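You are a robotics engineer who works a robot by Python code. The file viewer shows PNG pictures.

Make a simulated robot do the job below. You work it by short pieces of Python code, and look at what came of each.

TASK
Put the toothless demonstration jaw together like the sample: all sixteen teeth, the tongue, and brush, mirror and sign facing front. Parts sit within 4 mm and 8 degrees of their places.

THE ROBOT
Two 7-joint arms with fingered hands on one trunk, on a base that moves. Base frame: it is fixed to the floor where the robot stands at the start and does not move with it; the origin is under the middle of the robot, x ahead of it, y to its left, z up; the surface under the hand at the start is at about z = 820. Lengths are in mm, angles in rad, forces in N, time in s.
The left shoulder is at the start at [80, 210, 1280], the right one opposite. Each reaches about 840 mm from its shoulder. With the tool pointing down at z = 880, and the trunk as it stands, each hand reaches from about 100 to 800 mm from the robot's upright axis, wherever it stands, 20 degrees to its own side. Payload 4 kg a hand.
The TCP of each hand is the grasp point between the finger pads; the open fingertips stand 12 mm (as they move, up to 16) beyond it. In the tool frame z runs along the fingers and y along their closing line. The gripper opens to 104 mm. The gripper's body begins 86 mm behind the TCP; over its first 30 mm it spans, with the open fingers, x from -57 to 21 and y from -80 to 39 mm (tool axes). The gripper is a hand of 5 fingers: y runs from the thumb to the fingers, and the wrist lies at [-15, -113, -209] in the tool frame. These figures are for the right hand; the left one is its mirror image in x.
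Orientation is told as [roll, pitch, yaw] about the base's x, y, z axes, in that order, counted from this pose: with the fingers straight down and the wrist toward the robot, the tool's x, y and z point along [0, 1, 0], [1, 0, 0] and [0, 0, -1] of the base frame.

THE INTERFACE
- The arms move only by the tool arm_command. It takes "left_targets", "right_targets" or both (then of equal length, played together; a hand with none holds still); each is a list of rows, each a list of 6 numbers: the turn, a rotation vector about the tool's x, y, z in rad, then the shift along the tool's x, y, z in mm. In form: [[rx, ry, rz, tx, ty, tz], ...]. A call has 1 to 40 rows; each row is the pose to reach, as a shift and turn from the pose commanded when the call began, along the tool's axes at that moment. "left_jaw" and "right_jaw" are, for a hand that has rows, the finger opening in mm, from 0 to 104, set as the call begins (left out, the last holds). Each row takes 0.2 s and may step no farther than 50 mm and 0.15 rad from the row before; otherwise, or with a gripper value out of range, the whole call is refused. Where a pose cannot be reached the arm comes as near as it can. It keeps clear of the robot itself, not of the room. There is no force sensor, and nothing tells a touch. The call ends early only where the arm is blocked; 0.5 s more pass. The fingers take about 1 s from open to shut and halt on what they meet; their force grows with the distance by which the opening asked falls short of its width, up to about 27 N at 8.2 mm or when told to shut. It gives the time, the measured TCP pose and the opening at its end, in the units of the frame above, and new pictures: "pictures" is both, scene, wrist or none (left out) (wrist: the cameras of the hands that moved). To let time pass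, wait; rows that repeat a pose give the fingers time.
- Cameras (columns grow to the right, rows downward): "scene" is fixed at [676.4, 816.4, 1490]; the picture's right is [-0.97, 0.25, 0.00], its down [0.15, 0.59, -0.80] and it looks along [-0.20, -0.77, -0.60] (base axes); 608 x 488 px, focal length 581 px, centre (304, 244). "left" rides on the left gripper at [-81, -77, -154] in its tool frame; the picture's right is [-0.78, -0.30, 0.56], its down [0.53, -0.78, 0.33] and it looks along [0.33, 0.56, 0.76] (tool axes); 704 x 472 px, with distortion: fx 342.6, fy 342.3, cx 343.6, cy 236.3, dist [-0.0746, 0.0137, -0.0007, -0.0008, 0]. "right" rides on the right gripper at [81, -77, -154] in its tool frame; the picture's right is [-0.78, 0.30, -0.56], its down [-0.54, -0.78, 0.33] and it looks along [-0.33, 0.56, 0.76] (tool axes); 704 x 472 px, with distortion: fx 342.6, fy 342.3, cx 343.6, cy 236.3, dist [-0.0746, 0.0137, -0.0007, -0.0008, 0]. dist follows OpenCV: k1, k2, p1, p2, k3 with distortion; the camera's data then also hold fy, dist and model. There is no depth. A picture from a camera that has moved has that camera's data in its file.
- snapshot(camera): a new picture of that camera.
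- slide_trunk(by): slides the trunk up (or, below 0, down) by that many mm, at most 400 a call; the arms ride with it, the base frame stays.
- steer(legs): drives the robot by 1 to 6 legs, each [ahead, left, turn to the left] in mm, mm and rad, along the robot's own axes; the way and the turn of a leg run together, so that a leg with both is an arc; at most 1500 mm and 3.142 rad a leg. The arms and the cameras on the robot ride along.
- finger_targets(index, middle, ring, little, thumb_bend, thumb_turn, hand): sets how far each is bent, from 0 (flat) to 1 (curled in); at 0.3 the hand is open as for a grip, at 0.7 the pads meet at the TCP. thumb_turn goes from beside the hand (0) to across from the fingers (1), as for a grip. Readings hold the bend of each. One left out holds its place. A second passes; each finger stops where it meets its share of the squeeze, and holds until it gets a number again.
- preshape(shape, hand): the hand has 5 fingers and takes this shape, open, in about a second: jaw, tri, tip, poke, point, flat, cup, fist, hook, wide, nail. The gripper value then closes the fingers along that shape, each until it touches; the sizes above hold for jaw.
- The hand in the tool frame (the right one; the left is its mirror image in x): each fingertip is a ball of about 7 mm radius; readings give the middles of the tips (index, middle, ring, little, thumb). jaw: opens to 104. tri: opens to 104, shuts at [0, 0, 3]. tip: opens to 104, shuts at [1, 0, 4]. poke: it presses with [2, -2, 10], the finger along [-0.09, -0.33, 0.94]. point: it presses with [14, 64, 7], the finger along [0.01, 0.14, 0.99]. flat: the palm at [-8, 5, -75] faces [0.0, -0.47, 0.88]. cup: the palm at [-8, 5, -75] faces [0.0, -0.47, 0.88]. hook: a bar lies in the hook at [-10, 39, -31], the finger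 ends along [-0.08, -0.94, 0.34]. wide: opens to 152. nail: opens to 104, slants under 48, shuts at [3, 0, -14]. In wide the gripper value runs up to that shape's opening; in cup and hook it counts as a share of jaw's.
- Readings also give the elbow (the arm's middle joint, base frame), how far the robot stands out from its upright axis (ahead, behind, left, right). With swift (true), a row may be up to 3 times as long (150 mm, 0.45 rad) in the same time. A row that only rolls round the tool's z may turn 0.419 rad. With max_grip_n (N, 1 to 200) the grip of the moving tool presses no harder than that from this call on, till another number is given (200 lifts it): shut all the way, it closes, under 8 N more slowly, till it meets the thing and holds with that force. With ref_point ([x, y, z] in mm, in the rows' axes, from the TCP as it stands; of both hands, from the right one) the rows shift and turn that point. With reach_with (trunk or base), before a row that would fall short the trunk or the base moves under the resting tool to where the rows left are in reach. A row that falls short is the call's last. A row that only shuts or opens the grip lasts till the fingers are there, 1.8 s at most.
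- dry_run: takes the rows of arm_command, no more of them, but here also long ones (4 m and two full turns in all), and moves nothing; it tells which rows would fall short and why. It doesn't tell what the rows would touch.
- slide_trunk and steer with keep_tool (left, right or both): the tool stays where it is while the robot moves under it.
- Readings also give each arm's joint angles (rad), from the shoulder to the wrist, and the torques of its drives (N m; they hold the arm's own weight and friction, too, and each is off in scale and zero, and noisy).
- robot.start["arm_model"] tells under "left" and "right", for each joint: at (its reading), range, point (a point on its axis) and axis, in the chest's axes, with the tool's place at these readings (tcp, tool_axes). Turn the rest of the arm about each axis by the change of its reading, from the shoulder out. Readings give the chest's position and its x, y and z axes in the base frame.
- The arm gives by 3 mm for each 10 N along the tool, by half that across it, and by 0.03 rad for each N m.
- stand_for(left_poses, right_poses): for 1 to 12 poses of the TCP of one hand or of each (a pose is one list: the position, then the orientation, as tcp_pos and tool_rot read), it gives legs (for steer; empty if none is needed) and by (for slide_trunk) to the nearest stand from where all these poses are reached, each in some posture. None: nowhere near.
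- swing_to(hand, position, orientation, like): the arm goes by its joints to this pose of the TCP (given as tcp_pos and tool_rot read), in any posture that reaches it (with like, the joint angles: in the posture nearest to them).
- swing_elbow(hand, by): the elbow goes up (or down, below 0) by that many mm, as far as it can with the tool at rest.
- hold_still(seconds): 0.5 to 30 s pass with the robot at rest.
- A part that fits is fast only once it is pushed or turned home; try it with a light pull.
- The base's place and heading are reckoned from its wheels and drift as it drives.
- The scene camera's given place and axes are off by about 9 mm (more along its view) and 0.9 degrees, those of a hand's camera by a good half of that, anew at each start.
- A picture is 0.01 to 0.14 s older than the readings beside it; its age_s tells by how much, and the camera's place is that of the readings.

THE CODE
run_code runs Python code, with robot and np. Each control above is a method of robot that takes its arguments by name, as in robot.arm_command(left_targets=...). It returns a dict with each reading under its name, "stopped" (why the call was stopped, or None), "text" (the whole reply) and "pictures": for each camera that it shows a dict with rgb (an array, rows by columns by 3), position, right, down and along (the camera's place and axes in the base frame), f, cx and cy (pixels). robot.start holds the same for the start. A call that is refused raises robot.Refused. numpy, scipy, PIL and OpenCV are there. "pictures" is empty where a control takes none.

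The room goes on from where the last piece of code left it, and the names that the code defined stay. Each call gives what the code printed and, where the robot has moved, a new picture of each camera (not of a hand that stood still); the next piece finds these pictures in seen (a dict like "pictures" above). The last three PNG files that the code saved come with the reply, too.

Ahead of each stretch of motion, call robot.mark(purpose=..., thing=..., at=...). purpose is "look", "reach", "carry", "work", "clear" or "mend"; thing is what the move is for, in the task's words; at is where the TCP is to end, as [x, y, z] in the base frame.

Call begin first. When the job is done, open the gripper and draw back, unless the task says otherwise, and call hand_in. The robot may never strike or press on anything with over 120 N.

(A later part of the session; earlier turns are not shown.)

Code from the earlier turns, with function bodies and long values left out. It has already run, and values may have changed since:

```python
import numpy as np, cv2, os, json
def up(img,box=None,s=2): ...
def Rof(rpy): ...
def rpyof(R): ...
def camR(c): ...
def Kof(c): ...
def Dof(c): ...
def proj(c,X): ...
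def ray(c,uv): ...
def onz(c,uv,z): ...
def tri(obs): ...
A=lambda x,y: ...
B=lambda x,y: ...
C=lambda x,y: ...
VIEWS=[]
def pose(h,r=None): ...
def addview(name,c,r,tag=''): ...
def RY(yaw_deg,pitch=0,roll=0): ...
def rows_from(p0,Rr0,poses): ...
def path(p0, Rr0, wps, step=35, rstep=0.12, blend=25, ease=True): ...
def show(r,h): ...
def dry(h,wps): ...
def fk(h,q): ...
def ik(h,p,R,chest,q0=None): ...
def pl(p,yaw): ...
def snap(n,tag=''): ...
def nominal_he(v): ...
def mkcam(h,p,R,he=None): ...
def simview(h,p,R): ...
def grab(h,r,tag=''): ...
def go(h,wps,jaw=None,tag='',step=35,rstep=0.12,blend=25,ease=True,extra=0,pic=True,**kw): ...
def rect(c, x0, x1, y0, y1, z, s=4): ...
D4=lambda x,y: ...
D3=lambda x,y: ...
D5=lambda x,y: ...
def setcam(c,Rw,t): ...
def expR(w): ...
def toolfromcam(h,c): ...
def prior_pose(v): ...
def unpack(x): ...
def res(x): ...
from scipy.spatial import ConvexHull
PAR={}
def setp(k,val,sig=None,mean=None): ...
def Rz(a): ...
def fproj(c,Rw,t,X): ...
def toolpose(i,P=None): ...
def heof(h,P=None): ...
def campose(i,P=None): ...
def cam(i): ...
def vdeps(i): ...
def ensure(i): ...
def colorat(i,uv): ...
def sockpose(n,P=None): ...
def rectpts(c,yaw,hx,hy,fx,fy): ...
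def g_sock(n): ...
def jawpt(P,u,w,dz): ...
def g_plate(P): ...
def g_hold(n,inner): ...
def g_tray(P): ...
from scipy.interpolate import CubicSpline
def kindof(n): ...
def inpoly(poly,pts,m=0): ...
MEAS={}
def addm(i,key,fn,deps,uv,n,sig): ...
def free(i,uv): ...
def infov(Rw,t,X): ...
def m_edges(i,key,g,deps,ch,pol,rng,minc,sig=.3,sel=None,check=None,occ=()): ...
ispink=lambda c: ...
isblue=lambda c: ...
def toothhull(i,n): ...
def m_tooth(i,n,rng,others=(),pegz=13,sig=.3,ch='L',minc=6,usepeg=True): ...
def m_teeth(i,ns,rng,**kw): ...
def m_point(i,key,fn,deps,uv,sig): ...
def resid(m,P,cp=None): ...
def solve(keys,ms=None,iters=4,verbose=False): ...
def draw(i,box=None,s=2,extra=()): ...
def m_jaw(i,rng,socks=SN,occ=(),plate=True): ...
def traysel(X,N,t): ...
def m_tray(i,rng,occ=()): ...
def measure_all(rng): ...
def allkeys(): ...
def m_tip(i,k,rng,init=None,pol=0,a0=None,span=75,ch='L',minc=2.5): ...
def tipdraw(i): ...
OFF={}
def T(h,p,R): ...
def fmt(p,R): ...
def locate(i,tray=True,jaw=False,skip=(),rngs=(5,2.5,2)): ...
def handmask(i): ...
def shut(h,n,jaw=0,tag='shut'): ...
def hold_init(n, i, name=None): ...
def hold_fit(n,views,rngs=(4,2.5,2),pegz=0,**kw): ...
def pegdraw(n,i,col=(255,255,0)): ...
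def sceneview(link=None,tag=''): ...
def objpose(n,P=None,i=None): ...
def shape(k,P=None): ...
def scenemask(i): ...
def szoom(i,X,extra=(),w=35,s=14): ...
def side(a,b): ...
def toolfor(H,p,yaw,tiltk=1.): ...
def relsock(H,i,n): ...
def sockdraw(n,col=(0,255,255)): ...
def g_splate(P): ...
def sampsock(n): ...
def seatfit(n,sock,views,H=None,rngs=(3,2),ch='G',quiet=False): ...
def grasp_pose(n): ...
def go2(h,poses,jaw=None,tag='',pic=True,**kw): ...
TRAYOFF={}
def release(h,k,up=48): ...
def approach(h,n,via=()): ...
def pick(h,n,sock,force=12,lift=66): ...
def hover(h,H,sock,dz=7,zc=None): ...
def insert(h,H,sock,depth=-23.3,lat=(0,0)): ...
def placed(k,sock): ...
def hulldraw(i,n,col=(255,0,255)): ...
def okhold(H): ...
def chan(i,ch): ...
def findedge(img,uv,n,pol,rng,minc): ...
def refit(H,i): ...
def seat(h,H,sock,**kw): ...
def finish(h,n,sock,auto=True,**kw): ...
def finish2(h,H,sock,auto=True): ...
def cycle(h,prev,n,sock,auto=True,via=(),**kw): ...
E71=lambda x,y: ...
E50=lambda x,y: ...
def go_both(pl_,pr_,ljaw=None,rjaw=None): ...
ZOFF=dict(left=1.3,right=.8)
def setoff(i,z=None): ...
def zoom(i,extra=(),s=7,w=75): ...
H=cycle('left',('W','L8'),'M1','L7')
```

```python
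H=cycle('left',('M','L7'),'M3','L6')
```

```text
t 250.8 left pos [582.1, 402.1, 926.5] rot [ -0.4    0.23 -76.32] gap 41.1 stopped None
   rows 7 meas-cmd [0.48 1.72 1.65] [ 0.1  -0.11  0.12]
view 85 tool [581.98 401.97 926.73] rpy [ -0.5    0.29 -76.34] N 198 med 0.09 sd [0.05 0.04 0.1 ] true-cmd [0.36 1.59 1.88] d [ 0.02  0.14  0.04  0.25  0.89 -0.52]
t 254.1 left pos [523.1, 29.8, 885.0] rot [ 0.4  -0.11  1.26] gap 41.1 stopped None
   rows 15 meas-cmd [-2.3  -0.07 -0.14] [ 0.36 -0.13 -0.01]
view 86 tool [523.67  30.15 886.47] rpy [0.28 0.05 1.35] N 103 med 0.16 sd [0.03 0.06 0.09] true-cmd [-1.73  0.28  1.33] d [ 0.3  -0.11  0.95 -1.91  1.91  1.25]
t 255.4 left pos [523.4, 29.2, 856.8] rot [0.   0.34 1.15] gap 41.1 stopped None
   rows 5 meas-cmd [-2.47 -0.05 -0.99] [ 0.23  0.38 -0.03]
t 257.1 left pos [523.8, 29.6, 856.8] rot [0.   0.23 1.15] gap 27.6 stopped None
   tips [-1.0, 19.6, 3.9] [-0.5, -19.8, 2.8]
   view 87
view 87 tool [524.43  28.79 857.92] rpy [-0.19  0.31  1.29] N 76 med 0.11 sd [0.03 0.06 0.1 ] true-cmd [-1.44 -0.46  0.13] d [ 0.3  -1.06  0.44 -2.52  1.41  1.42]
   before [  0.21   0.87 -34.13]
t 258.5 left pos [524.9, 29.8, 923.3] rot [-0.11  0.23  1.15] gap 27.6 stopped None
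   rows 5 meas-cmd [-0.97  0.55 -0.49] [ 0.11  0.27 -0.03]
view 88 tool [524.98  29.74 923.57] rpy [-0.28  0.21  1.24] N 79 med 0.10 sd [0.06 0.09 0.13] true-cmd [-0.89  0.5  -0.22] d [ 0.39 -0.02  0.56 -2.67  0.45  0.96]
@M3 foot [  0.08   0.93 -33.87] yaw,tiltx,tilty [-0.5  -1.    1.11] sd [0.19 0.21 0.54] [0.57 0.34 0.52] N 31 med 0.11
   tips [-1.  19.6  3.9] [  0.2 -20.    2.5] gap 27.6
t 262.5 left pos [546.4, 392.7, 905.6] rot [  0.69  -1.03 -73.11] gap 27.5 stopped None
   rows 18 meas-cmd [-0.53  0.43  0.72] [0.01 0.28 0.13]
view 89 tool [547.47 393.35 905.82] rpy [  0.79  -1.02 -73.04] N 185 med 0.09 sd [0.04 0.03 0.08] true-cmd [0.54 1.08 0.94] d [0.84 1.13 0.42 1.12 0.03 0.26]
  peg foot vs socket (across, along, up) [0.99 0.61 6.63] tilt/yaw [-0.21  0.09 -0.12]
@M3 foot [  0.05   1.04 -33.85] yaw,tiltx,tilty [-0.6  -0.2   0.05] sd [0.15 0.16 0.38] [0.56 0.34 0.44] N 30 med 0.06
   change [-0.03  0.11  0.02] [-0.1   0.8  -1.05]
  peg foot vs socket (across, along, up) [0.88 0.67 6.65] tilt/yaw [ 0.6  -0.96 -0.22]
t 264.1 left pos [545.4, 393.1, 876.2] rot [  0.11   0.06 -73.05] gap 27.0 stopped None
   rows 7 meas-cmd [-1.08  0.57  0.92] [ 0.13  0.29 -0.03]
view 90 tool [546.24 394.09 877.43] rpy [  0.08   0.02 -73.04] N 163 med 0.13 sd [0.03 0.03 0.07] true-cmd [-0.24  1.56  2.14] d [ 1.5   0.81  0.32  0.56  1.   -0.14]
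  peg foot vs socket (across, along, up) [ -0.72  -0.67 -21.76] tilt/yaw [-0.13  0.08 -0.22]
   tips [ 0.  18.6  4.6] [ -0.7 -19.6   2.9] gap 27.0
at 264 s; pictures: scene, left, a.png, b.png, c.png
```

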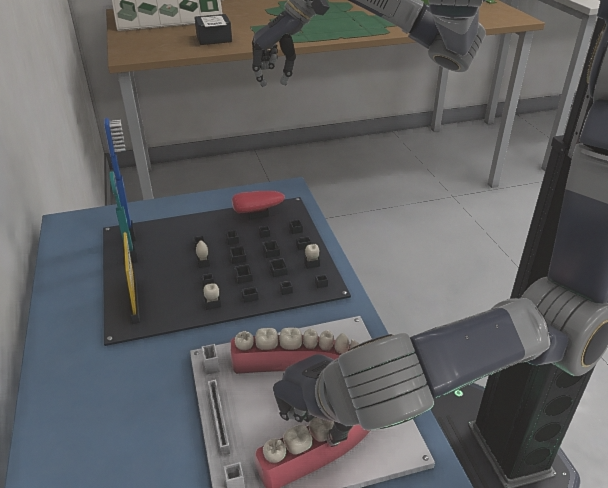

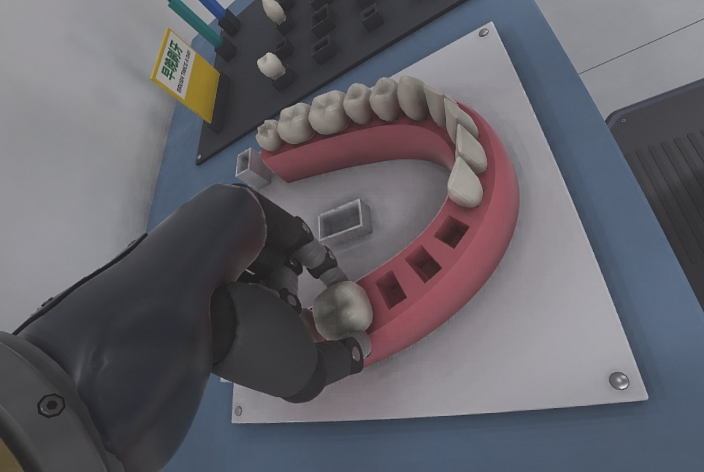

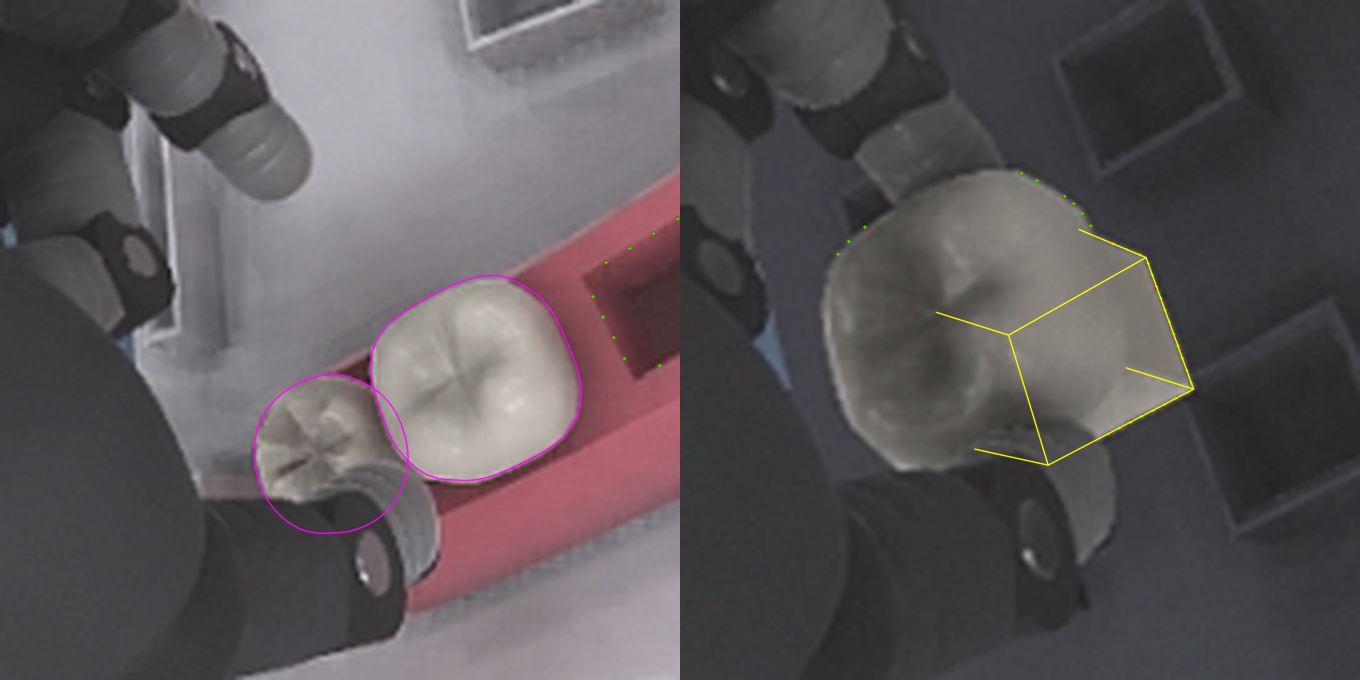

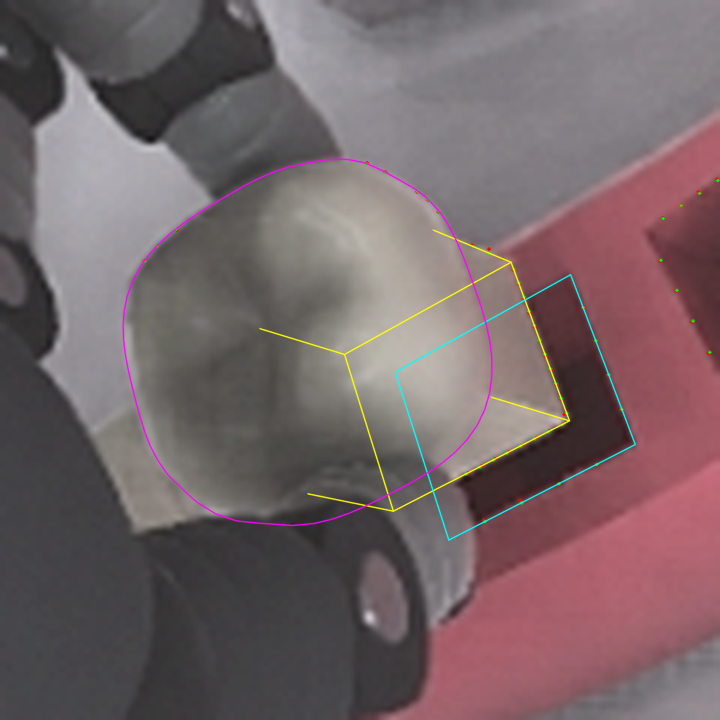

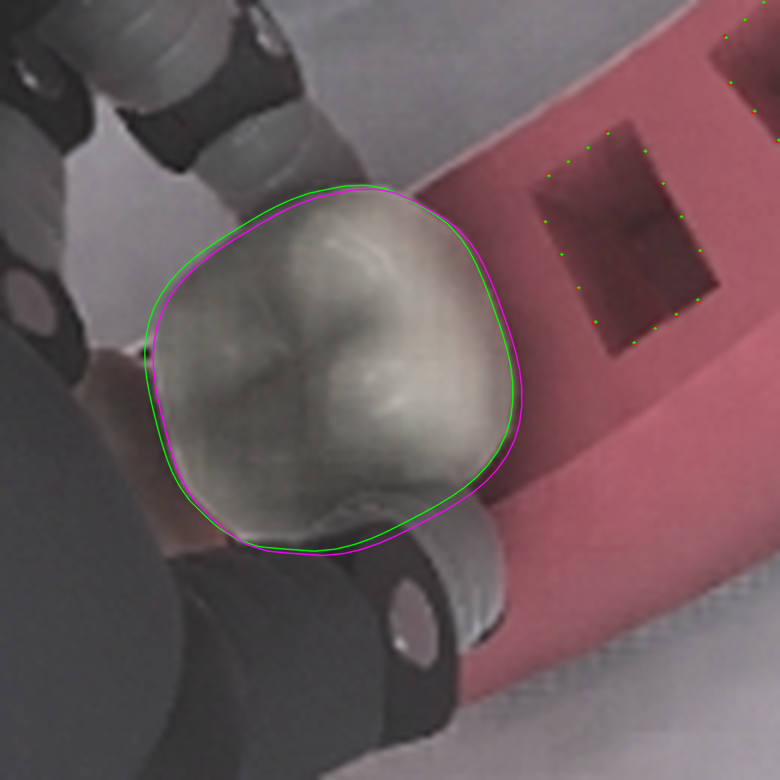

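```python
H=cycle('left',('M','L6'),'P1','L5')
```

```text
t 266.8 left pos [544.9, 393.4, 923.4] rot [  0.17   0.06 -73.05] gap 42.5 stopped None
   rows 7 meas-cmd [-1.58  0.87  0.12] [ 0.15  0.24 -0.03]
view 91 tool [545.48 394.86 924.27] rpy [  0.13   0.06 -73.06] N 177 med 0.10 sd [0.05 0.04 0.1 ] true-cmd [-1.    2.32  0.99] d [ 0.71  0.76  0.39  1.11  0.13 -0.31]
t 270.0 left pos [645.7, 89.2, 887.5] rot [0.06 0.11 1.26] gap 34.0 stopped None
   rows 14 meas-cmd [-3.2   1.06  1.63] [0.29 0.15 0.09]
view 92 tool [647.06  89.11 887.7 ] rpy [-0.03  0.26  1.36] N 62 med 0.11 sd [0.06 0.06 0.1 ] true-cmd [-1.84  0.97  1.83] d [ 1.08 -0.2  -0.46 -0.74  2.05 -0.13]
t 271.4 left pos [647.5, 89.1, 858.8] rot [-0.06 -0.11  1.2 ] gap 34.0 stopped None
   rows 5 meas-cmd [-1.5   1.65  1.01] [0.14 0.18 0.14]
t 272.5 left pos [647.7, 89.1, 859.0] rot [-0.06 -0.11  1.2 ] gap 20.3 stopped None
   tips [-0.2, 15.5, 3.7] [-0.5, -17.0, 2.9]
   view 93
view 93 tool [648.34  87.87 859.49] rpy [-0.15 -0.18  1.29] N 41 med 0.11 sd [0.16 0.05 0.12] true-cmd [-0.66  0.42  1.71] d [ 0.19 -0.03  0.19 -0.92 -0.2   0.37]
   before [ -0.98   0.68 -35.7 ]
t 274.0 left pos [647.5, 87.8, 924.9] rot [-0.06 -0.11  1.2 ] gap 20.3 stopped None
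   rows 5 meas-cmd [-1.5   0.35  1.11] [0.14 0.18 0.14]
view 94 tool [647.7   88.27 924.43] rpy [-0.21 -0.23  1.25] N 47 med 0.08 sd [0.12 0.08 0.14] true-cmd [-1.3   0.82  0.64] d [ 0.46 -0.51 -0.2  -1.49 -0.24 -0.16]
@P1 foot [ -0.08   1.67 -35.51] yaw,tiltx,tilty [-1.42 -0.1   1.65] sd [0.22 0.22 0.53] [0.69 0.33 0.55] N 27 med 0.15
   tips [-0.2 15.5  3.7] [ -0.3 -16.6   2.9] gap 20.3
t 277.7 left pos [517.7, 384.9, 907.3] rot [  0.17  -1.49 -66.46] gap 20.3 stopped None
   rows 17 meas-cmd [-0.83  1.36  0.77] [0.23 0.18 0.13]
view 95 tool [517.24 385.53 908.42] rpy [  0.01  -1.53 -66.51] N 160 med 0.18 sd [0.05 0.04 0.08] true-cmd [-1.29  1.99  1.89] d [ 0.16  0.1   0.06 -0.51  1.96 -1.66]
  peg foot vs socket (across, along, up) [-1.59 -1.4   7.58] tilt/yaw [-0.1   0.12 -0.12]
@P1 foot [ -0.36   2.   -35.7 ] yaw,tiltx,tilty [-0.87  0.85  3.11] sd [0.17 0.16 0.37] [0.62 0.25 0.36] N 29 med 0.08
   change [-0.28  0.32 -0.19] [0.55 0.95 1.46]
  peg foot vs socket (across, along, up) [-1.78 -1.15  7.39] tilt/yaw [0.82 1.59 0.44]
t 279.4 left pos [518.7, 382.6, 877.2] rot [ -0.69  -3.04 -66.92] gap 19.8 stopped None
   rows 7 meas-cmd [-1.65 -0.73  0.07] [0.25 0.19 0.08]
view 96 tool [519.77 384.51 878.66] rpy [ -0.73  -2.92 -66.83] N 137 med 0.20 sd [0.04 0.03 0.08] true-cmd [-0.58  1.18  1.53] d [ 0.93  1.1   0.62  1.46  1.2  -0.18]
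  peg foot vs socket (across, along, up) [  0.91   0.41 -22.37] tilt/yaw [0.12 0.19 0.09]
   tips [-0.2 15.5  3.7] [ -0.3 -16.6   2.9] gap 19.8
at 279 s; pictures: scene, left, a.png, b.png, c.png
```

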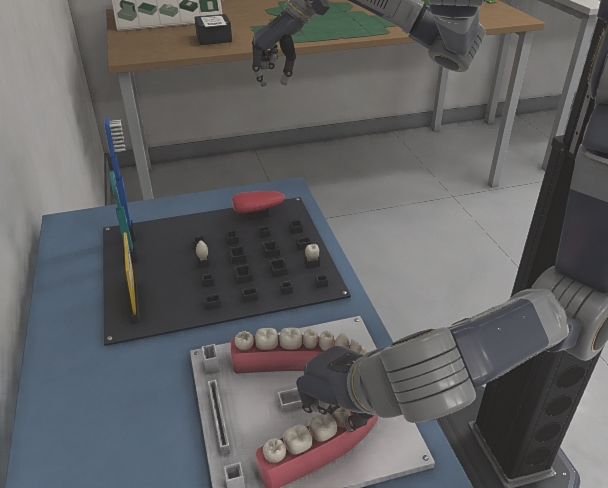

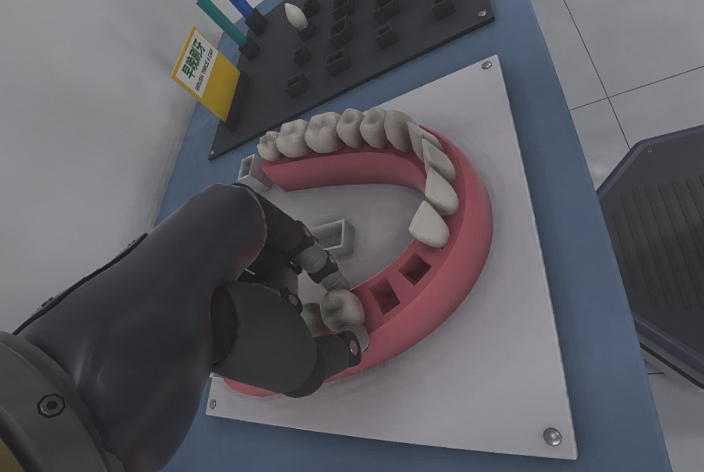

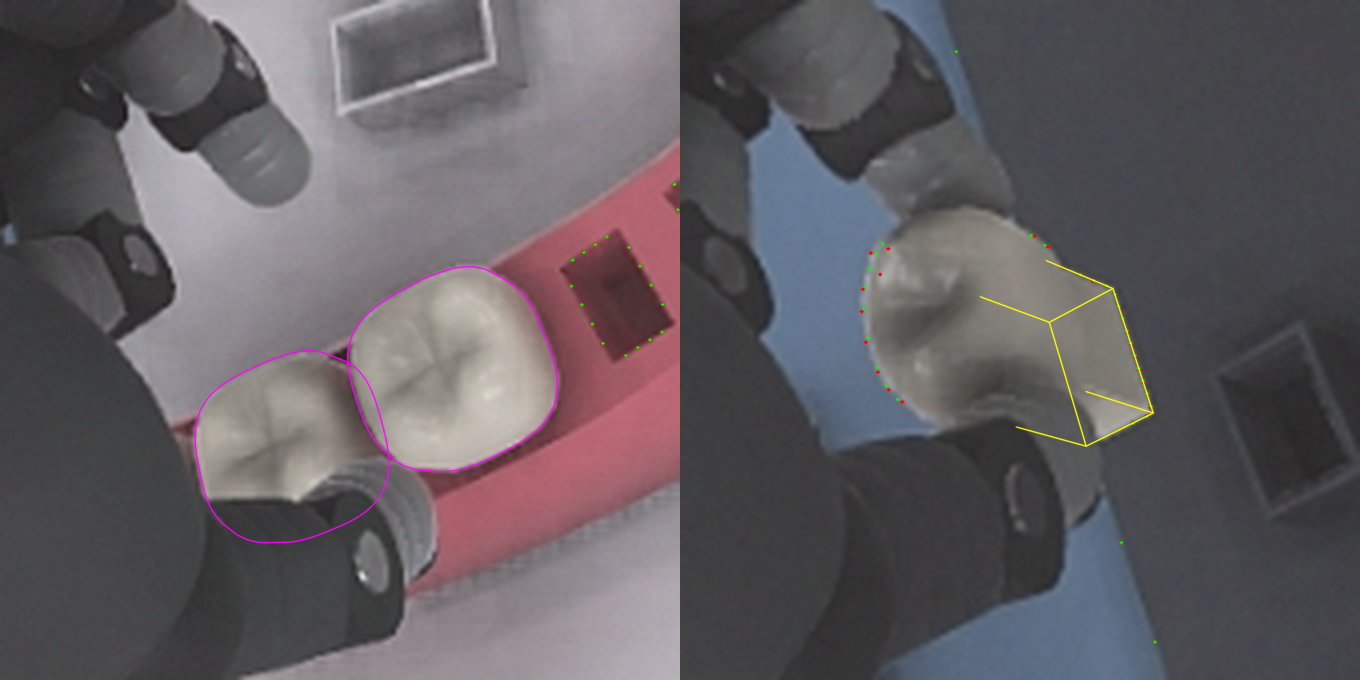

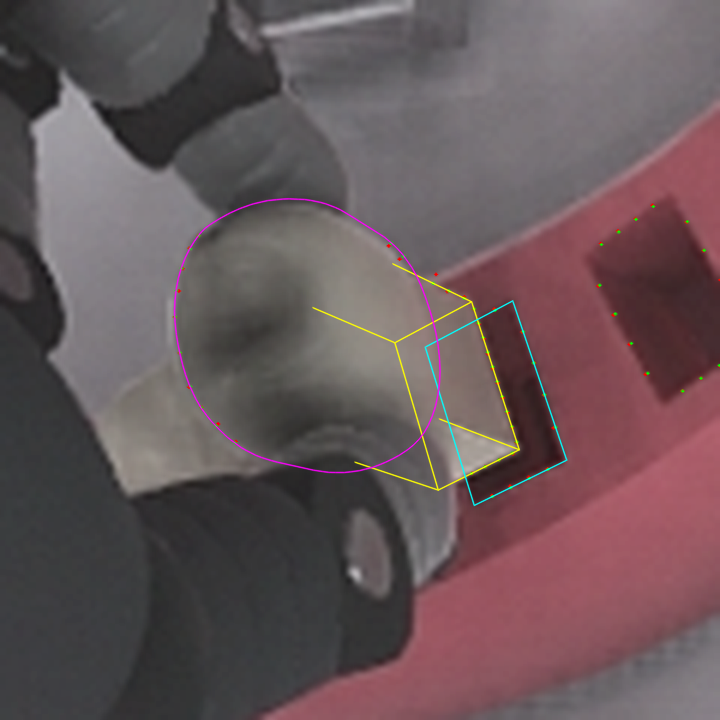

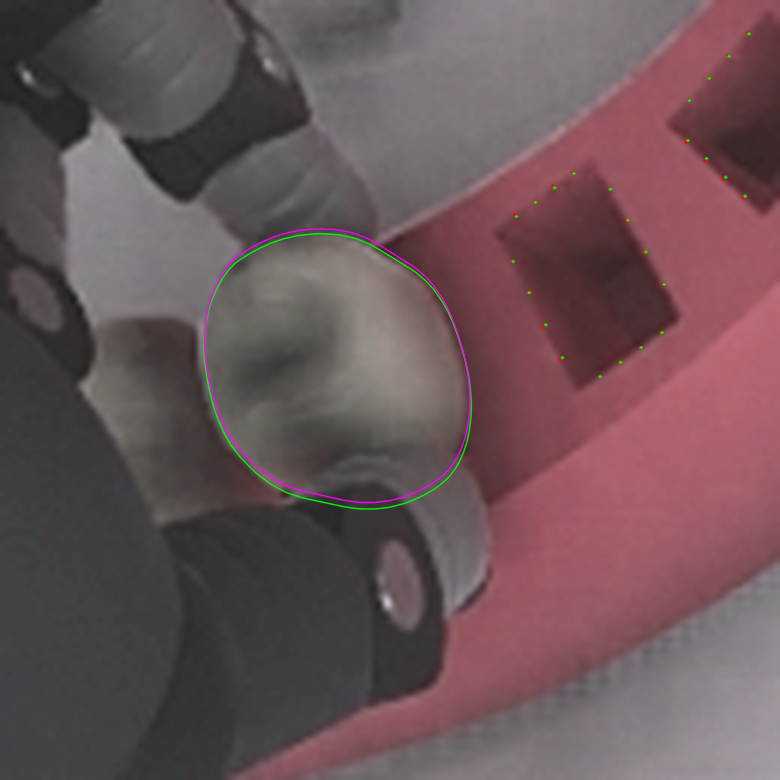

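```python
H=cycle('left',('P','L5'),'P2','L4')
```

```text
t 282.1 left pos [519.3, 385.5, 926.1] rot [ -0.69  -3.04 -66.92] gap 36.4 stopped None
   rows 7 meas-cmd [-1.05  2.17  0.97] [0.25 0.19 0.08]
view 97 tool [519.83 384.9  926.22] rpy [ -0.69  -2.92 -66.86] N 163 med 0.14 sd [0.06 0.05 0.1 ] true-cmd [-0.52  1.57  1.1 ] d [ 0.27 -0.11 -0.01  1.04  0.83 -0.47]
t 285.1 left pos [462.9, 28.0, 885.1] rot [-0.06 -0.46  1.03] gap 36.4 stopped None
   rows 13 meas-cmd [-0.9   0.83 -0.77] [ 0.14 -0.17 -0.03]
view 98 tool [462.87  28.11 885.49] rpy [-0.03 -0.28  1.08] N 76 med 0.15 sd [0.05 0.09 0.13] true-cmd [-0.93  0.94 -0.38] d [0.2  0.09 0.54 0.32 2.82 1.11]
t 286.3 left pos [462.7, 27.1, 857.5] rot [ 0.11 -0.23  1.38] gap 36.4 stopped None
   rows 5 meas-cmd [-0.19 -0.1  -0.29] [ 0.29 -0.22  0.14]
t 288.0 left pos [463.0, 27.5, 857.2] rot [ 0.11 -0.34  1.38] gap 18.1 stopped None
   tips [-0.9, 13.8, 3.9] [-0.1, -19.2, 3.0]
   view 99
view 99 tool [462.34  27.28 857.81] rpy [-0.03 -0.2   1.43] N 54 med 0.24 sd [0.06 0.12 0.18] true-cmd [-0.55  0.08  0.02] d [ 0.15 -1.04  0.66 -2.77  2.62  0.22]
   before [ -0.18   0.88 -34.02]
t 289.4 left pos [462.5, 27.2, 923.5] rot [ 0.   -0.34  1.38] gap 18.1 stopped None
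   rows 5 meas-cmd [-0.39  0.   -0.29] [ 0.17 -0.33  0.14]
view 100 tool [462.32  27.13 924.25] rpy [-0.06 -0.25  1.42] N 64 med 0.12 sd [0.07 0.15 0.16] true-cmd [-0.57 -0.07  0.46] d [-0.55 -0.33  0.6  -1.18  1.18 -0.15]
@P2 foot [ -1.23   1.07 -33.88] yaw,tiltx,tilty [-0.7  -1.52  0.33] sd [0.21 0.21 0.51] [0.65 0.3  0.32] N 30 med 0.05
   tips [-0.9 13.8  3.9] [ -0.1 -19.2   3. ] gap 18.1
t 293.1 left pos [500.1, 371.8, 906.6] rot [  1.95  -0.34 -58.61] gap 18.1 stopped None
   rows 17 meas-cmd [-0.28  1.45  1.71] [ 0.33 -0.07  0.19]
view 101 tool [500.24 372.55 906.77] rpy [  1.84  -0.24 -58.62] N 121 med 0.09 sd [0.05 0.06 0.09] true-cmd [-0.15  2.2   1.88] d [ 0.2   0.36  0.35  1.16  2.54 -0.35]
  peg foot vs socket (across, along, up) [0.34 1.26 7.59] tilt/yaw [0.33 0.09 0.11]
@P2 foot [ -1.4    1.15 -33.95] yaw,tiltx,tilty [-1.08 -0.6  -0.09] sd [0.16 0.17 0.37] [0.65 0.27 0.32] N 30 med 0.09
   change [-0.18  0.08 -0.06] [-0.38  0.92 -0.42]
  peg foot vs socket (across, along, up) [0.14 1.28 7.53] tilt/yaw [ 1.25 -0.31 -0.27]
t 294.8 left pos [500.5, 370.6, 876.8] rot [  0.69  -0.23 -58.67] gap 17.5 stopped None
   rows 7 meas-cmd [0.63 0.59 1.43] [ 0.14 -0.17 -0.14]
view 102 tool [499.35 371.65 877.61] rpy [  0.56  -0.21 -58.59] N 101 med 0.12 sd [0.04 0.05 0.09] true-cmd [-0.52  1.64  2.24] d [-0.68  0.89  0.92  0.1   2.3  -0.1 ]
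  peg foot vs socket (across, along, up) [  0.46  -0.61 -21.67] tilt/yaw [-0.03 -0.3  -0.24]
   tips [-0.9 13.8  3.9] [ -1.1 -19.6   2.9] gap 17.5
at 295 s; pictures: scene, left, a.png, b.png, c.png
```

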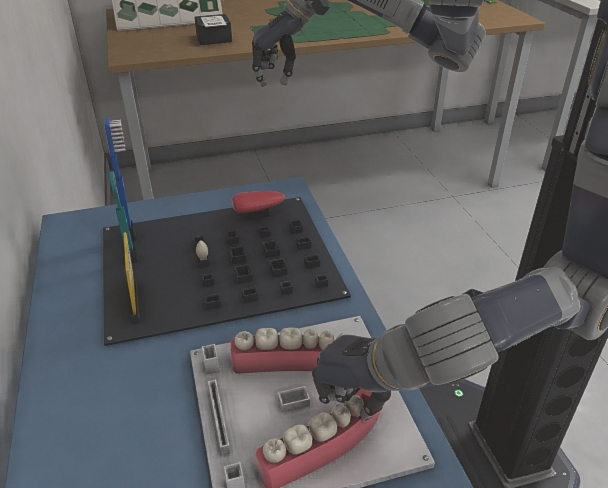

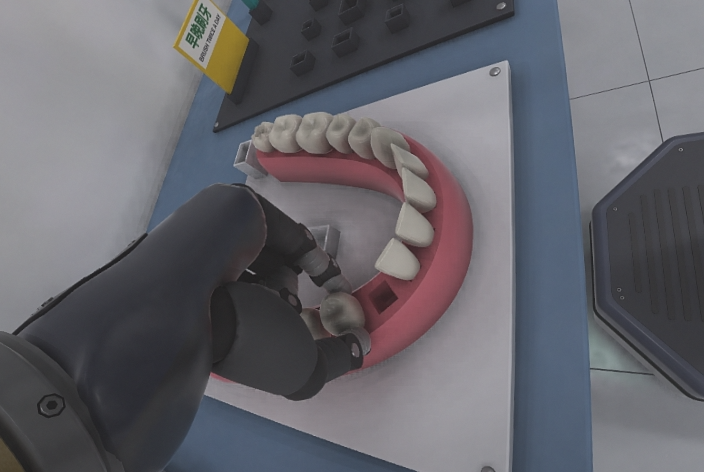

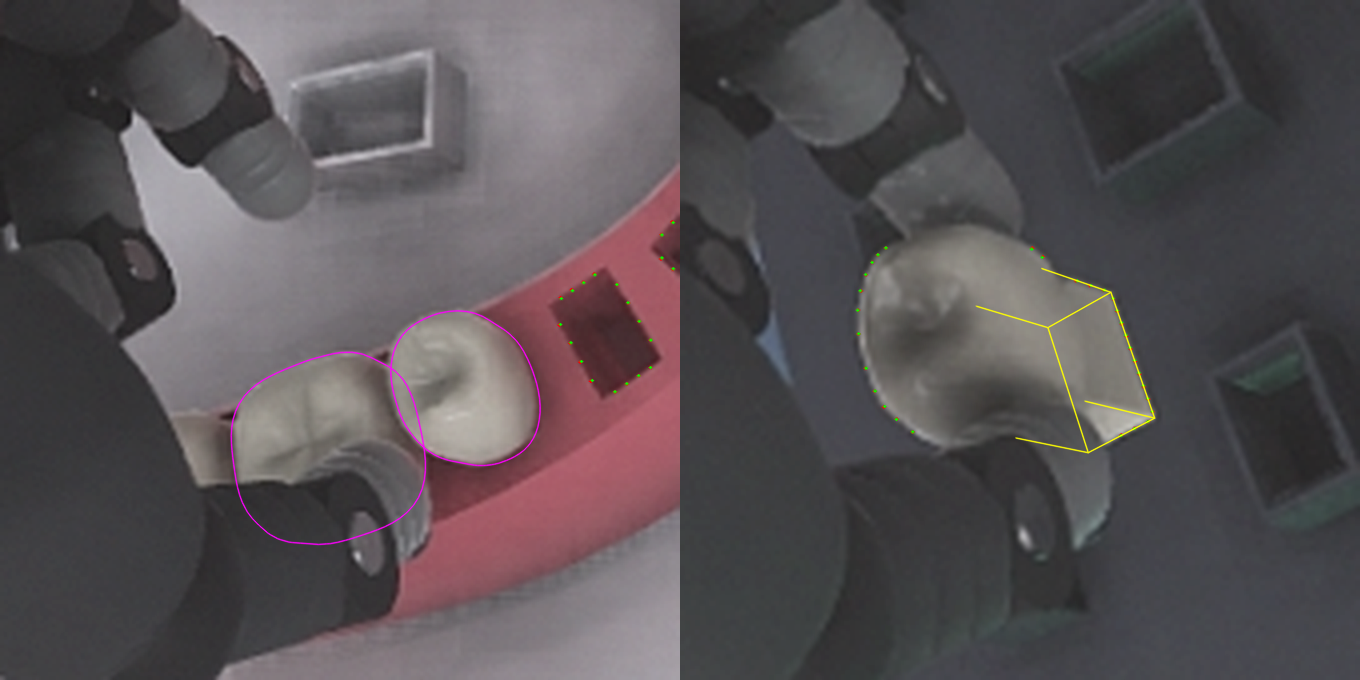

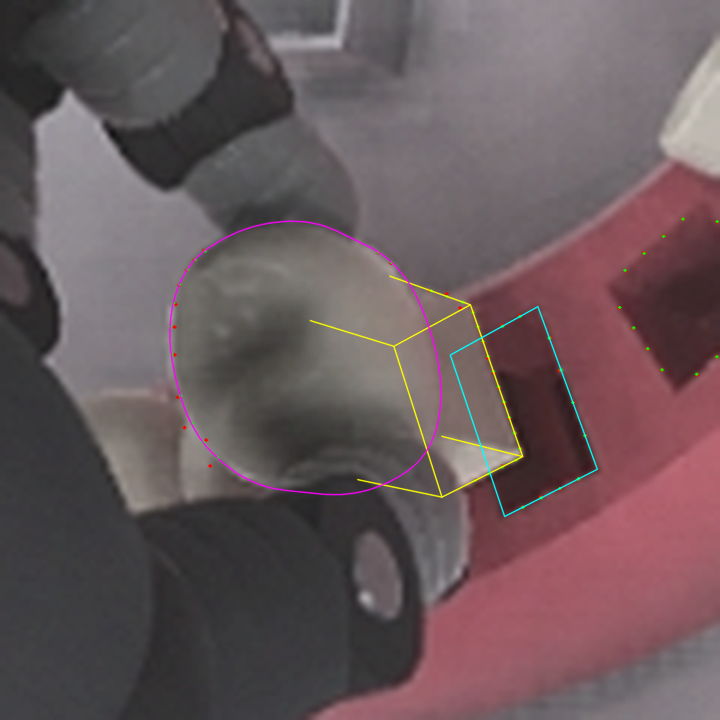

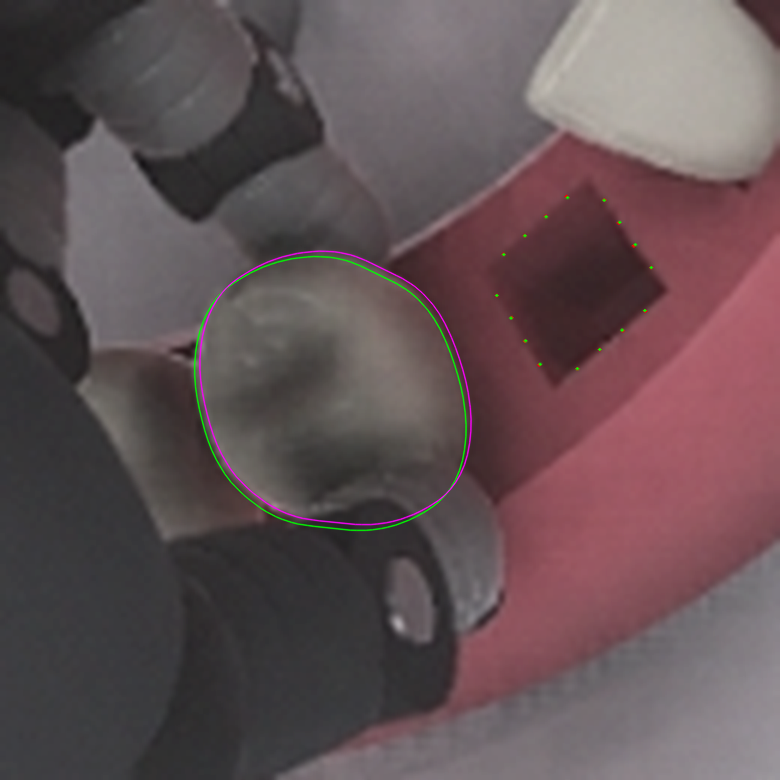

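```python
H=cycle('left',('P','L4'),'C1','L3',auto=False)
```

```text
t 297.4 left pos [497.6, 369.8, 924.9] rot [  0.57  -0.23 -58.67] gap 37.1 stopped None
   rows 7 meas-cmd [-2.27 -0.21  1.53] [ 0.08 -0.07 -0.14]
view 103 tool [498.93 370.73 925.55] rpy [  0.52  -0.2  -58.55] N 122 med 0.08 sd [0.06 0.08 0.11] true-cmd [-0.94  0.72  2.18] d [1.04 0.65 0.56 1.13 1.56 0.78]
t 300.8 left pos [647.8, -24.0, 896.3] rot [-0.4   0.17  1.2 ] gap 33.7 stopped None
   rows 15 meas-cmd [-2.75  0.7   1.24] [-0.24  0.17 -0.04]
view 104 tool [649.15 -24.24 896.46] rpy [-0.38  0.16  1.21] N 48 med 0.05 sd [0.08 0.09 0.1 ] true-cmd [-1.41  0.45  1.41] d [ 0.81 -1.13  0.2  -1.25  0.15 -0.26]
t 302.0 left pos [649.3, -23.8, 856.8] rot [ 0.29 -0.06  1.2 ] gap 33.7 stopped None
   rows 5 meas-cmd [-1.73  0.41 -0.49] [ 0.07  0.11 -0.08]
t 303.3 left pos [649.6, -23.9, 857.3] rot [ 0.23 -0.17  1.2 ] gap 16.6 stopped None
   tips [-1.8, 14.6, 3.6] [0.0, -14.9, 2.8]
   view 105
view 105 tool [649.64 -24.69 858.05] rpy [ 0.19 -0.04  1.21] N 28 med 0.04 sd [0.37 0.15 0.13] true-cmd [-1.39 -0.48  0.76] d [ 0.02 -0.87  0.43 -0.45 -0.09 -0.26]
   before [  0.28   0.82 -34.27]
t 304.7 left pos [650.2, -22.9, 924.7] rot [ 0.23 -0.17  1.2 ] gap 14.3 stopped None
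   rows 5 meas-cmd [-0.83  1.31  1.41] [ 0.02 -0.   -0.08]
view 106 tool [649.92 -24.33 924.44] rpy [ 0.14 -0.12  1.2 ] N 30 med 0.03 sd [0.38 0.21 0.17] true-cmd [-1.11 -0.12  1.15] d [-0.35 -1.51 -0.13 -1.38  0.36 -0.73]
@C1 foot [  0.21   0.86 -34.04] yaw,tiltx,tilty [-0.76 -0.12  3.46] sd [0.21 0.22 0.53] [1.01 0.27 0.33] N 28 med 0.13
   tips [-0.1 15.   3.3] [  0.4 -13.5   3.5] gap 14.3
t 309.3 left pos [478.1, 360.8, 906.2] rot [ -0.17  -3.78 -46.01] gap 14.8 stopped None
   rows 20 meas-cmd [-1.69  1.4   1.19] [-0.07  0.06 -0.05]
view 107 tool [478.33 360.75 907.3 ] rpy [ -0.13  -3.67 -46.02] N 95 med 0.09 sd [0.06 0.1  0.11] true-cmd [-1.46  1.35  2.29] d [-0.02  0.77  0.38  0.91  1.64 -0.33]
  peg foot vs socket (across, along, up) [-0.17 -1.68  8.  ] tilt/yaw [-0.25 -0.22 -0.25]
@C1 foot [  0.05   0.72 -34.22] yaw,tiltx,tilty [-0.31  0.13  4.43] sd [0.16 0.17 0.38] [1.04 0.23 0.22] N 27 med 0.15
   change [-0.17 -0.15 -0.17] [0.46 0.25 0.97]
  peg foot vs socket (across, along, up) [-0.26 -1.85  7.82] tilt/yaw [-0.01  0.76  0.22]
NOT INSERTED
at 309 s; pictures: scene, left, a.png, b.png
```

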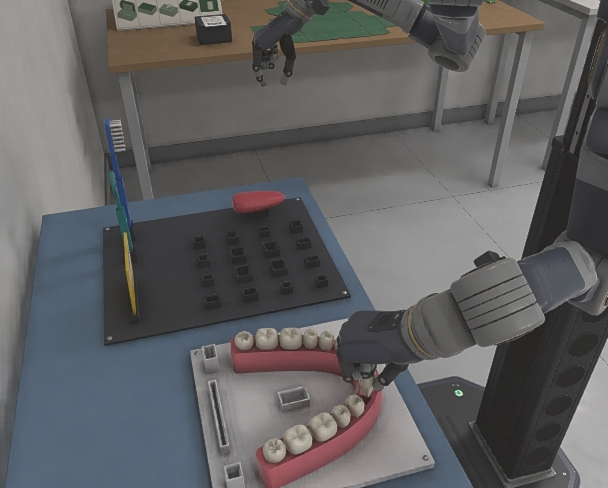

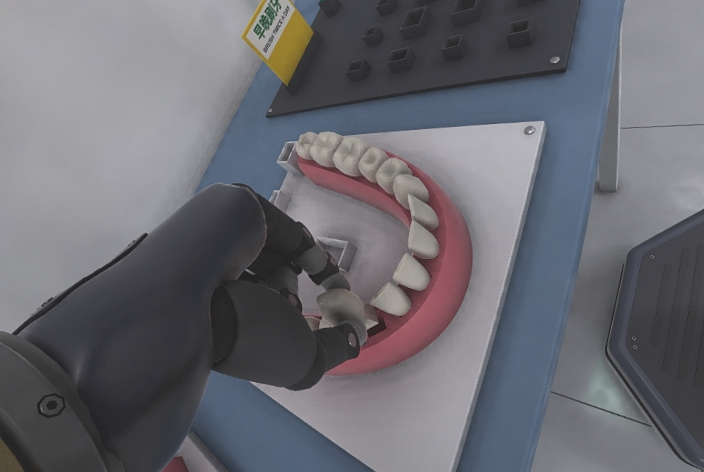

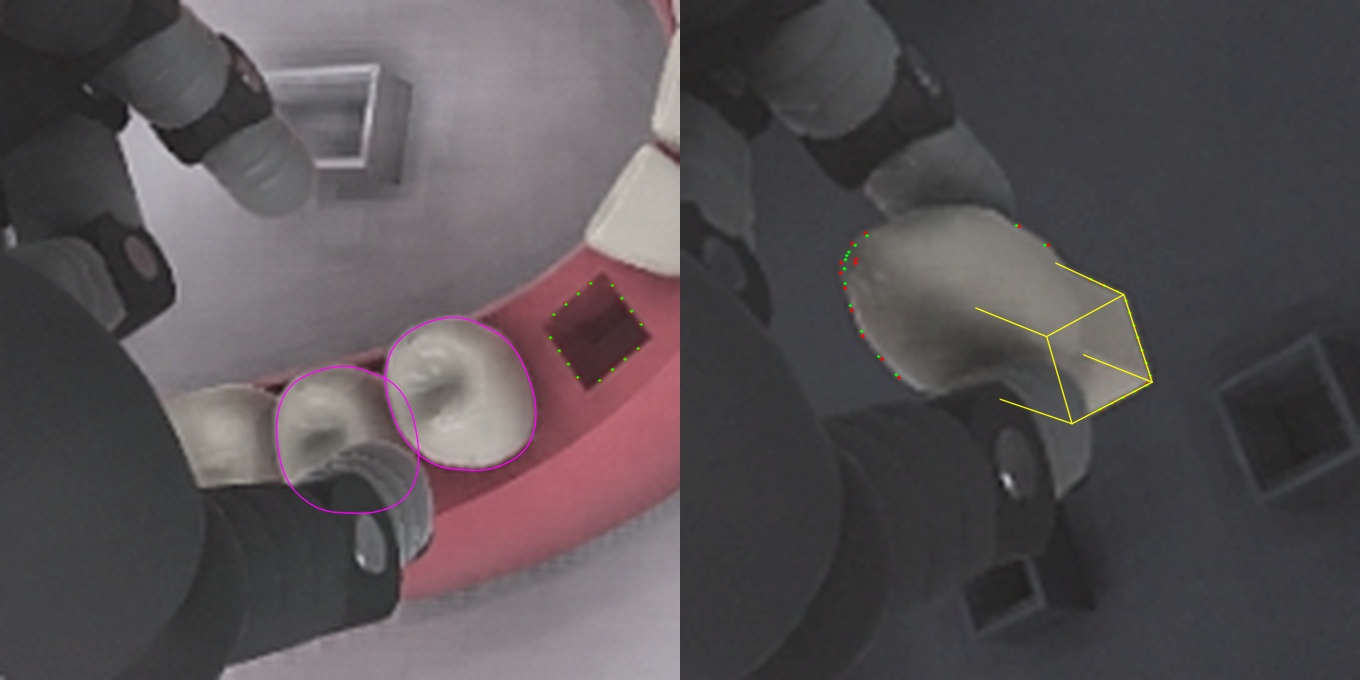

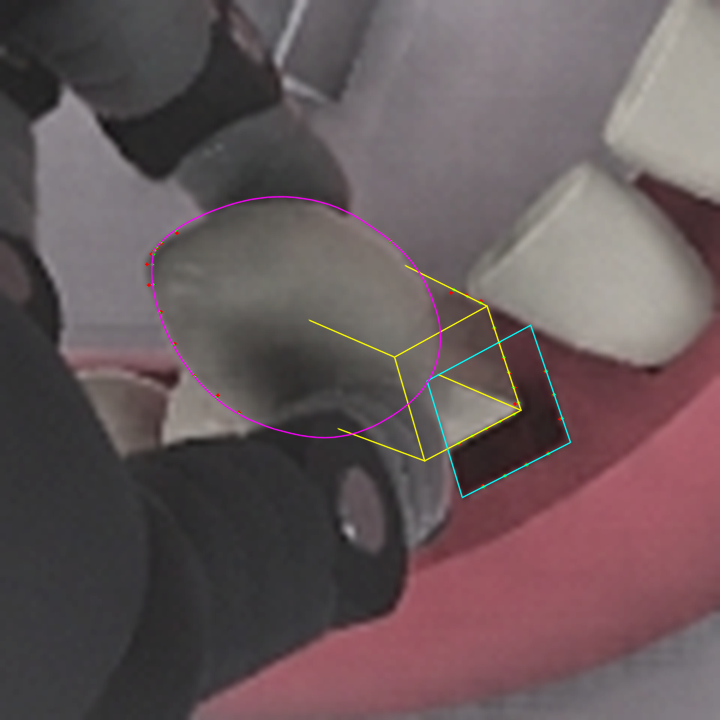

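```python
v,d=seat('left',H,'L3',lat=(0,-.4))
```

```text
t 311.0 left pos [480.8, 362.3, 875.8] rot [  0.06  -4.58 -46.01] gap 14.9 stopped None
   rows 7 meas-cmd [0.05 1.8  0.25] [ 0.06 -0.12  0.18]
view 108 tool [479.85 362.29 877.63] rpy [ -0.14  -4.51 -46.06] N 84 med 0.09 sd [0.06 0.14 0.12] true-cmd [-0.9   1.8   2.08] d [-0.33  0.04  0.53  0.36  2.65 -1.33]
  peg foot vs socket (across, along, up) [  0.1    0.32 -21.82] tilt/yaw [-0.01 -0.08  0.18]
   tips [-1.4 15.3  4.3] [  0.4 -13.5   3.5] gap 14.9
at 311 s; pictures: scene, left, c.png
```

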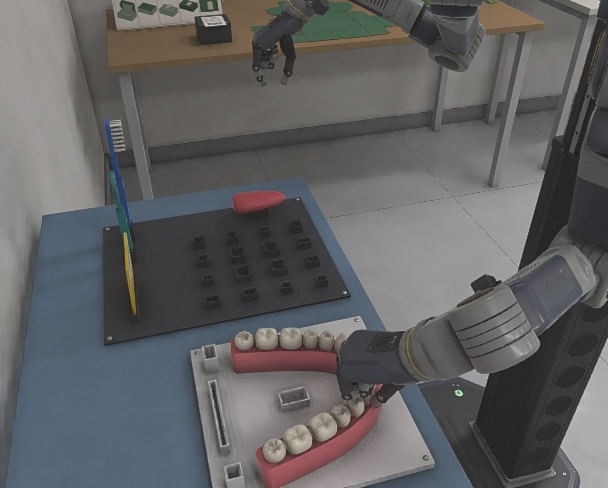

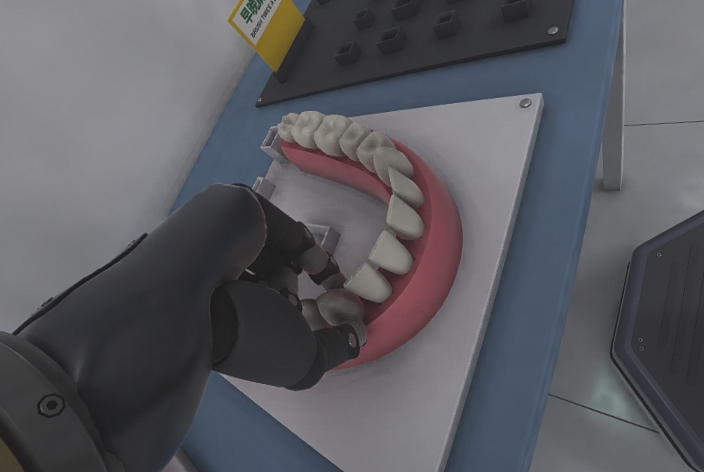

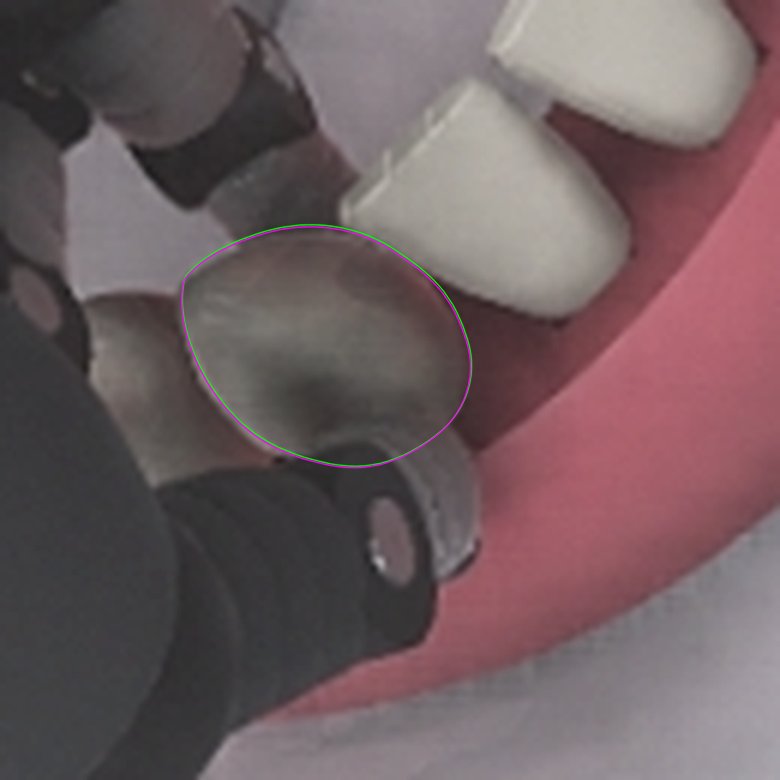

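```python
v=release('left','C'); placed('C','L3'); locate(v['id'],jaw=True); i=v['id']
zoom(i,sum([hulldraw(i,m) for m in ('CL3','PL4','IL2','IL1')],[]),5,85).save('a.png')
lib9=r'''
def box(x0,x1,hy,z0,z1): return np.array([[x,y,z] for z in (z0,z1) for x,y in ((x1,hy),(x0,hy),(x0,-hy),(x1,-hy))],float)
US=np.array([0,.07,.2,.4,.6,.8,.93,1.]); UF=np.r_[np.linspace(0,.1,6),np.linspace(.14,.86,19),np.linspace(.9,1,6)]
WU=CubicSpline(US,np.eye(8),bc_type='natural')(UF); A48=np.linspace(0,2*np.pi,48,endpoint=False)
def parts(k,P=None):
    q=(P or PAR)['b_'+k]
    if k=='T':
        x=q[0]+(q[1]-q[0])*UF; w=WU@q[3:11]; t=WU@q[11:19]; zc=q[19]+q[20]*(UF-.5)+q[21]*(UF-.5)**2
        c,s=np.cos(A48),np.sin(A48); r=(np.abs(c)**q[2]+np.abs(s)**q[2])**(-1/q[2])
        return [np.stack([x[:,None]+0*c,w[:,None]*r*c,zc[:,None]+t[:,None]*r*s],-1).reshape(-1,3)]
    if k=='S': return [box(-q[0],q[0],q[1],q[3],q[2])]
    if k=='R':
        c,s=np.cos(A48),np.sin(A48); D=np.r_[np.c_[q[7]+0*c,q[5]*c,q[5]*s],np.c_[-q[7]+0*c,q[5]*c,q[5]*s]]@expR([0,q[8],0]).T+[q[6],0,q[4]]
        return [box(-q[0],q[0],q[1],q[9],q[2]),np.r_[np.c_[q[3]*c,q[3]*s,q[2]+0*c][::3],np.c_[q[3]*c,q[3]*s,q[4]-q[5]+2+0*c][::3]],D]
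    if k=='B':
        return [box(-q[0],q[0],q[1],q[12],q[2]),box(-q[3],q[3],q[4],q[2],q[5]),box(q[6],q[7],q[8],q[5],q[9]),box(q[10],q[6],q[11],q[5]+3,q[9]-3)]
def bodyhulls(i,n):
    c=VIEWS[i]['c']; Rw,t=campose(i); p,R=objpose(n,i=i); out=[]
    for V in parts(kindof(n)):
        W=V@R.T+p
        if not ((W-t)@Rw[:,2]>20).all() or not infov(Rw,t,W).any(): out.append(None); continue
        uv=fproj(c,Rw,t,W); hv=ConvexHull(uv).vertices; out.append((uv[hv],hv,W[hv]))
    return out
def m_body(i,n,rng,use=None,zmin=-1,occ=(),sp=5,minc=4,sig=.3,ch='C',pol=0,mask=True):
    k=kindof(n); hs=bodyhulls(i,n); PL=parts(k); c=VIEWS[i]['c']; Rw,t=campose(i); S=[]
    for a,h in enumerate(hs):
        if h is None or (use is not None and a not in use): continue
        uv,hv,W=h; d=np.roll(uv,-1,0)-uv; L=np.linalg.norm(d,axis=1); cs=np.r_[0,np.cumsum(L)]; poly=len(PL[a])<=8
        if poly: ss=np.concatenate([cs[j]+L[j]*(np.arange(m)+.5)/m for j,m in enumerate(np.maximum((L/sp).astype(int),2)) if L[j]>4]+[np.zeros(0)])
        else: ss=np.arange(.3,cs[-1],sp)
        for s_ in ss:
            j=min(np.searchsorted(cs,s_)-1,len(L)-1); f=(s_-cs[j])/L[j]; j2=(j+1)%len(L)
            if poly and min(f,1-f)*L[j]<1.5: continue
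            if (PL[a][hv[j],2]*(1-f)+PL[a][hv[j2],2]*f)<zmin: continue
            X=W[j]*(1-f)+W[j2]*f
            if not infov(Rw,t,X[None])[0]: continue
            q=fproj(c,Rw,t,np.array([X,X+(W[j2]-W[j])*1e-3])); tg=q[1]-q[0]; nr=np.array([tg[1],-tg[0]])/np.linalg.norm(tg)
            if nr@(q[0]-uv.mean(0))<0: nr=-nr
            if any(h2 is not None and b!=a and inpoly(h2[0],q[:1],2)[0] for b,h2 in enumerate(hs)): continue
            S.append((a,hv[j],hv[j2],f,*q[0],*nr))
    if not S: MEAS.pop((i,n),None); return
    S=np.array(S); off,ok,_=findedge(chan(i,ch),S[:,4:6],S[:,6:8],pol,rng,minc); e=S[:,4:6]+S[:,6:8]*off[:,None]
    if mask: ok&=free(i,e)
    for o in occ: ok&=~inpoly(o,e,2.5)
    S=S[ok]; of=np.r_[0,np.cumsum([len(V) for V in PL])]; i1=(of[S[:,0].astype(int)]+S[:,1]).astype(int); i2=(of[S[:,0].astype(int)]+S[:,2]).astype(int); f=S[:,3:4]
    def fn(P):
        V=np.concatenate(parts(k,P)); p,R=objpose(n,P,i); return (V[i1]*(1-f)+V[i2]*f)@R.T+p
    addm(i,n,fn,['o_'+n,'b_'+k],e[ok],S[:,6:8],sig)
def bdraw(i,n,col=(255,255,0)): return [(np.r_[h[2],h[2][:1]],col) for h in bodyhulls(i,n) if h is not None]
'''
exec(lib9); open('lib9.py','w').write(lib9)
print('tongue tip',tri([(cam(1),B(688,962)),(cam(7),D5(575,922)),(cam(0),(283.5,196.5)),(cam(73),D5(925,500))]))
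print('tongue back',tri([(cam(73),D5(785,272)),(cam(74),(82,80)),(cam(1),B(780,748)),(cam(0),(233,201))]))
print('tongue mid',tri([(cam(73),D5(850,375)),(cam(1),B(735,845)),(cam(0),(257,202))]))
sA=sceneview(None,'teeth done')
side(up(VIEWS[sA]['c']['rgb'],(220,180,300,230),10),up(VIEWS[sA]['c']['rgb'],(90,110,160,330),4)).save('b.png')
```

```text
t 313.6 left pos [480.8, 361.7, 924.6] rot [  0.    -4.58 -46.01] gap 32.5 stopped None
   rows 7 meas-cmd [0.05 1.2  1.05] [ 0.02 -0.08  0.18]
view 109 tool [479.72 361.76 925.08] rpy [ -0.16  -4.51 -46.03] N 93 med 0.09 sd [0.08 0.16 0.14] true-cmd [-1.03  1.26  1.53] d [-0.26  0.21  0.16  0.3   2.32 -0.46]
tongue tip (array([ 473.14, -156.34,  858.31]), [array([-1.3,  0. ]), array([-1.5,  0.1]), array([-0.9, -0.7]), array([ 2.4, -0.2])])
Traceback (most recent call last):
  File "code57", line 56, in <module>
    print('tongue back',tri([(cam(73),D5(785,272)),(cam(74),(82,80)),(cam(1),B(780,748)),(cam(0),(233,201))]))
                                                    ~~~^^^^
KeyError: 'v74'
at 314 s; pictures: scene, left, a.png
```

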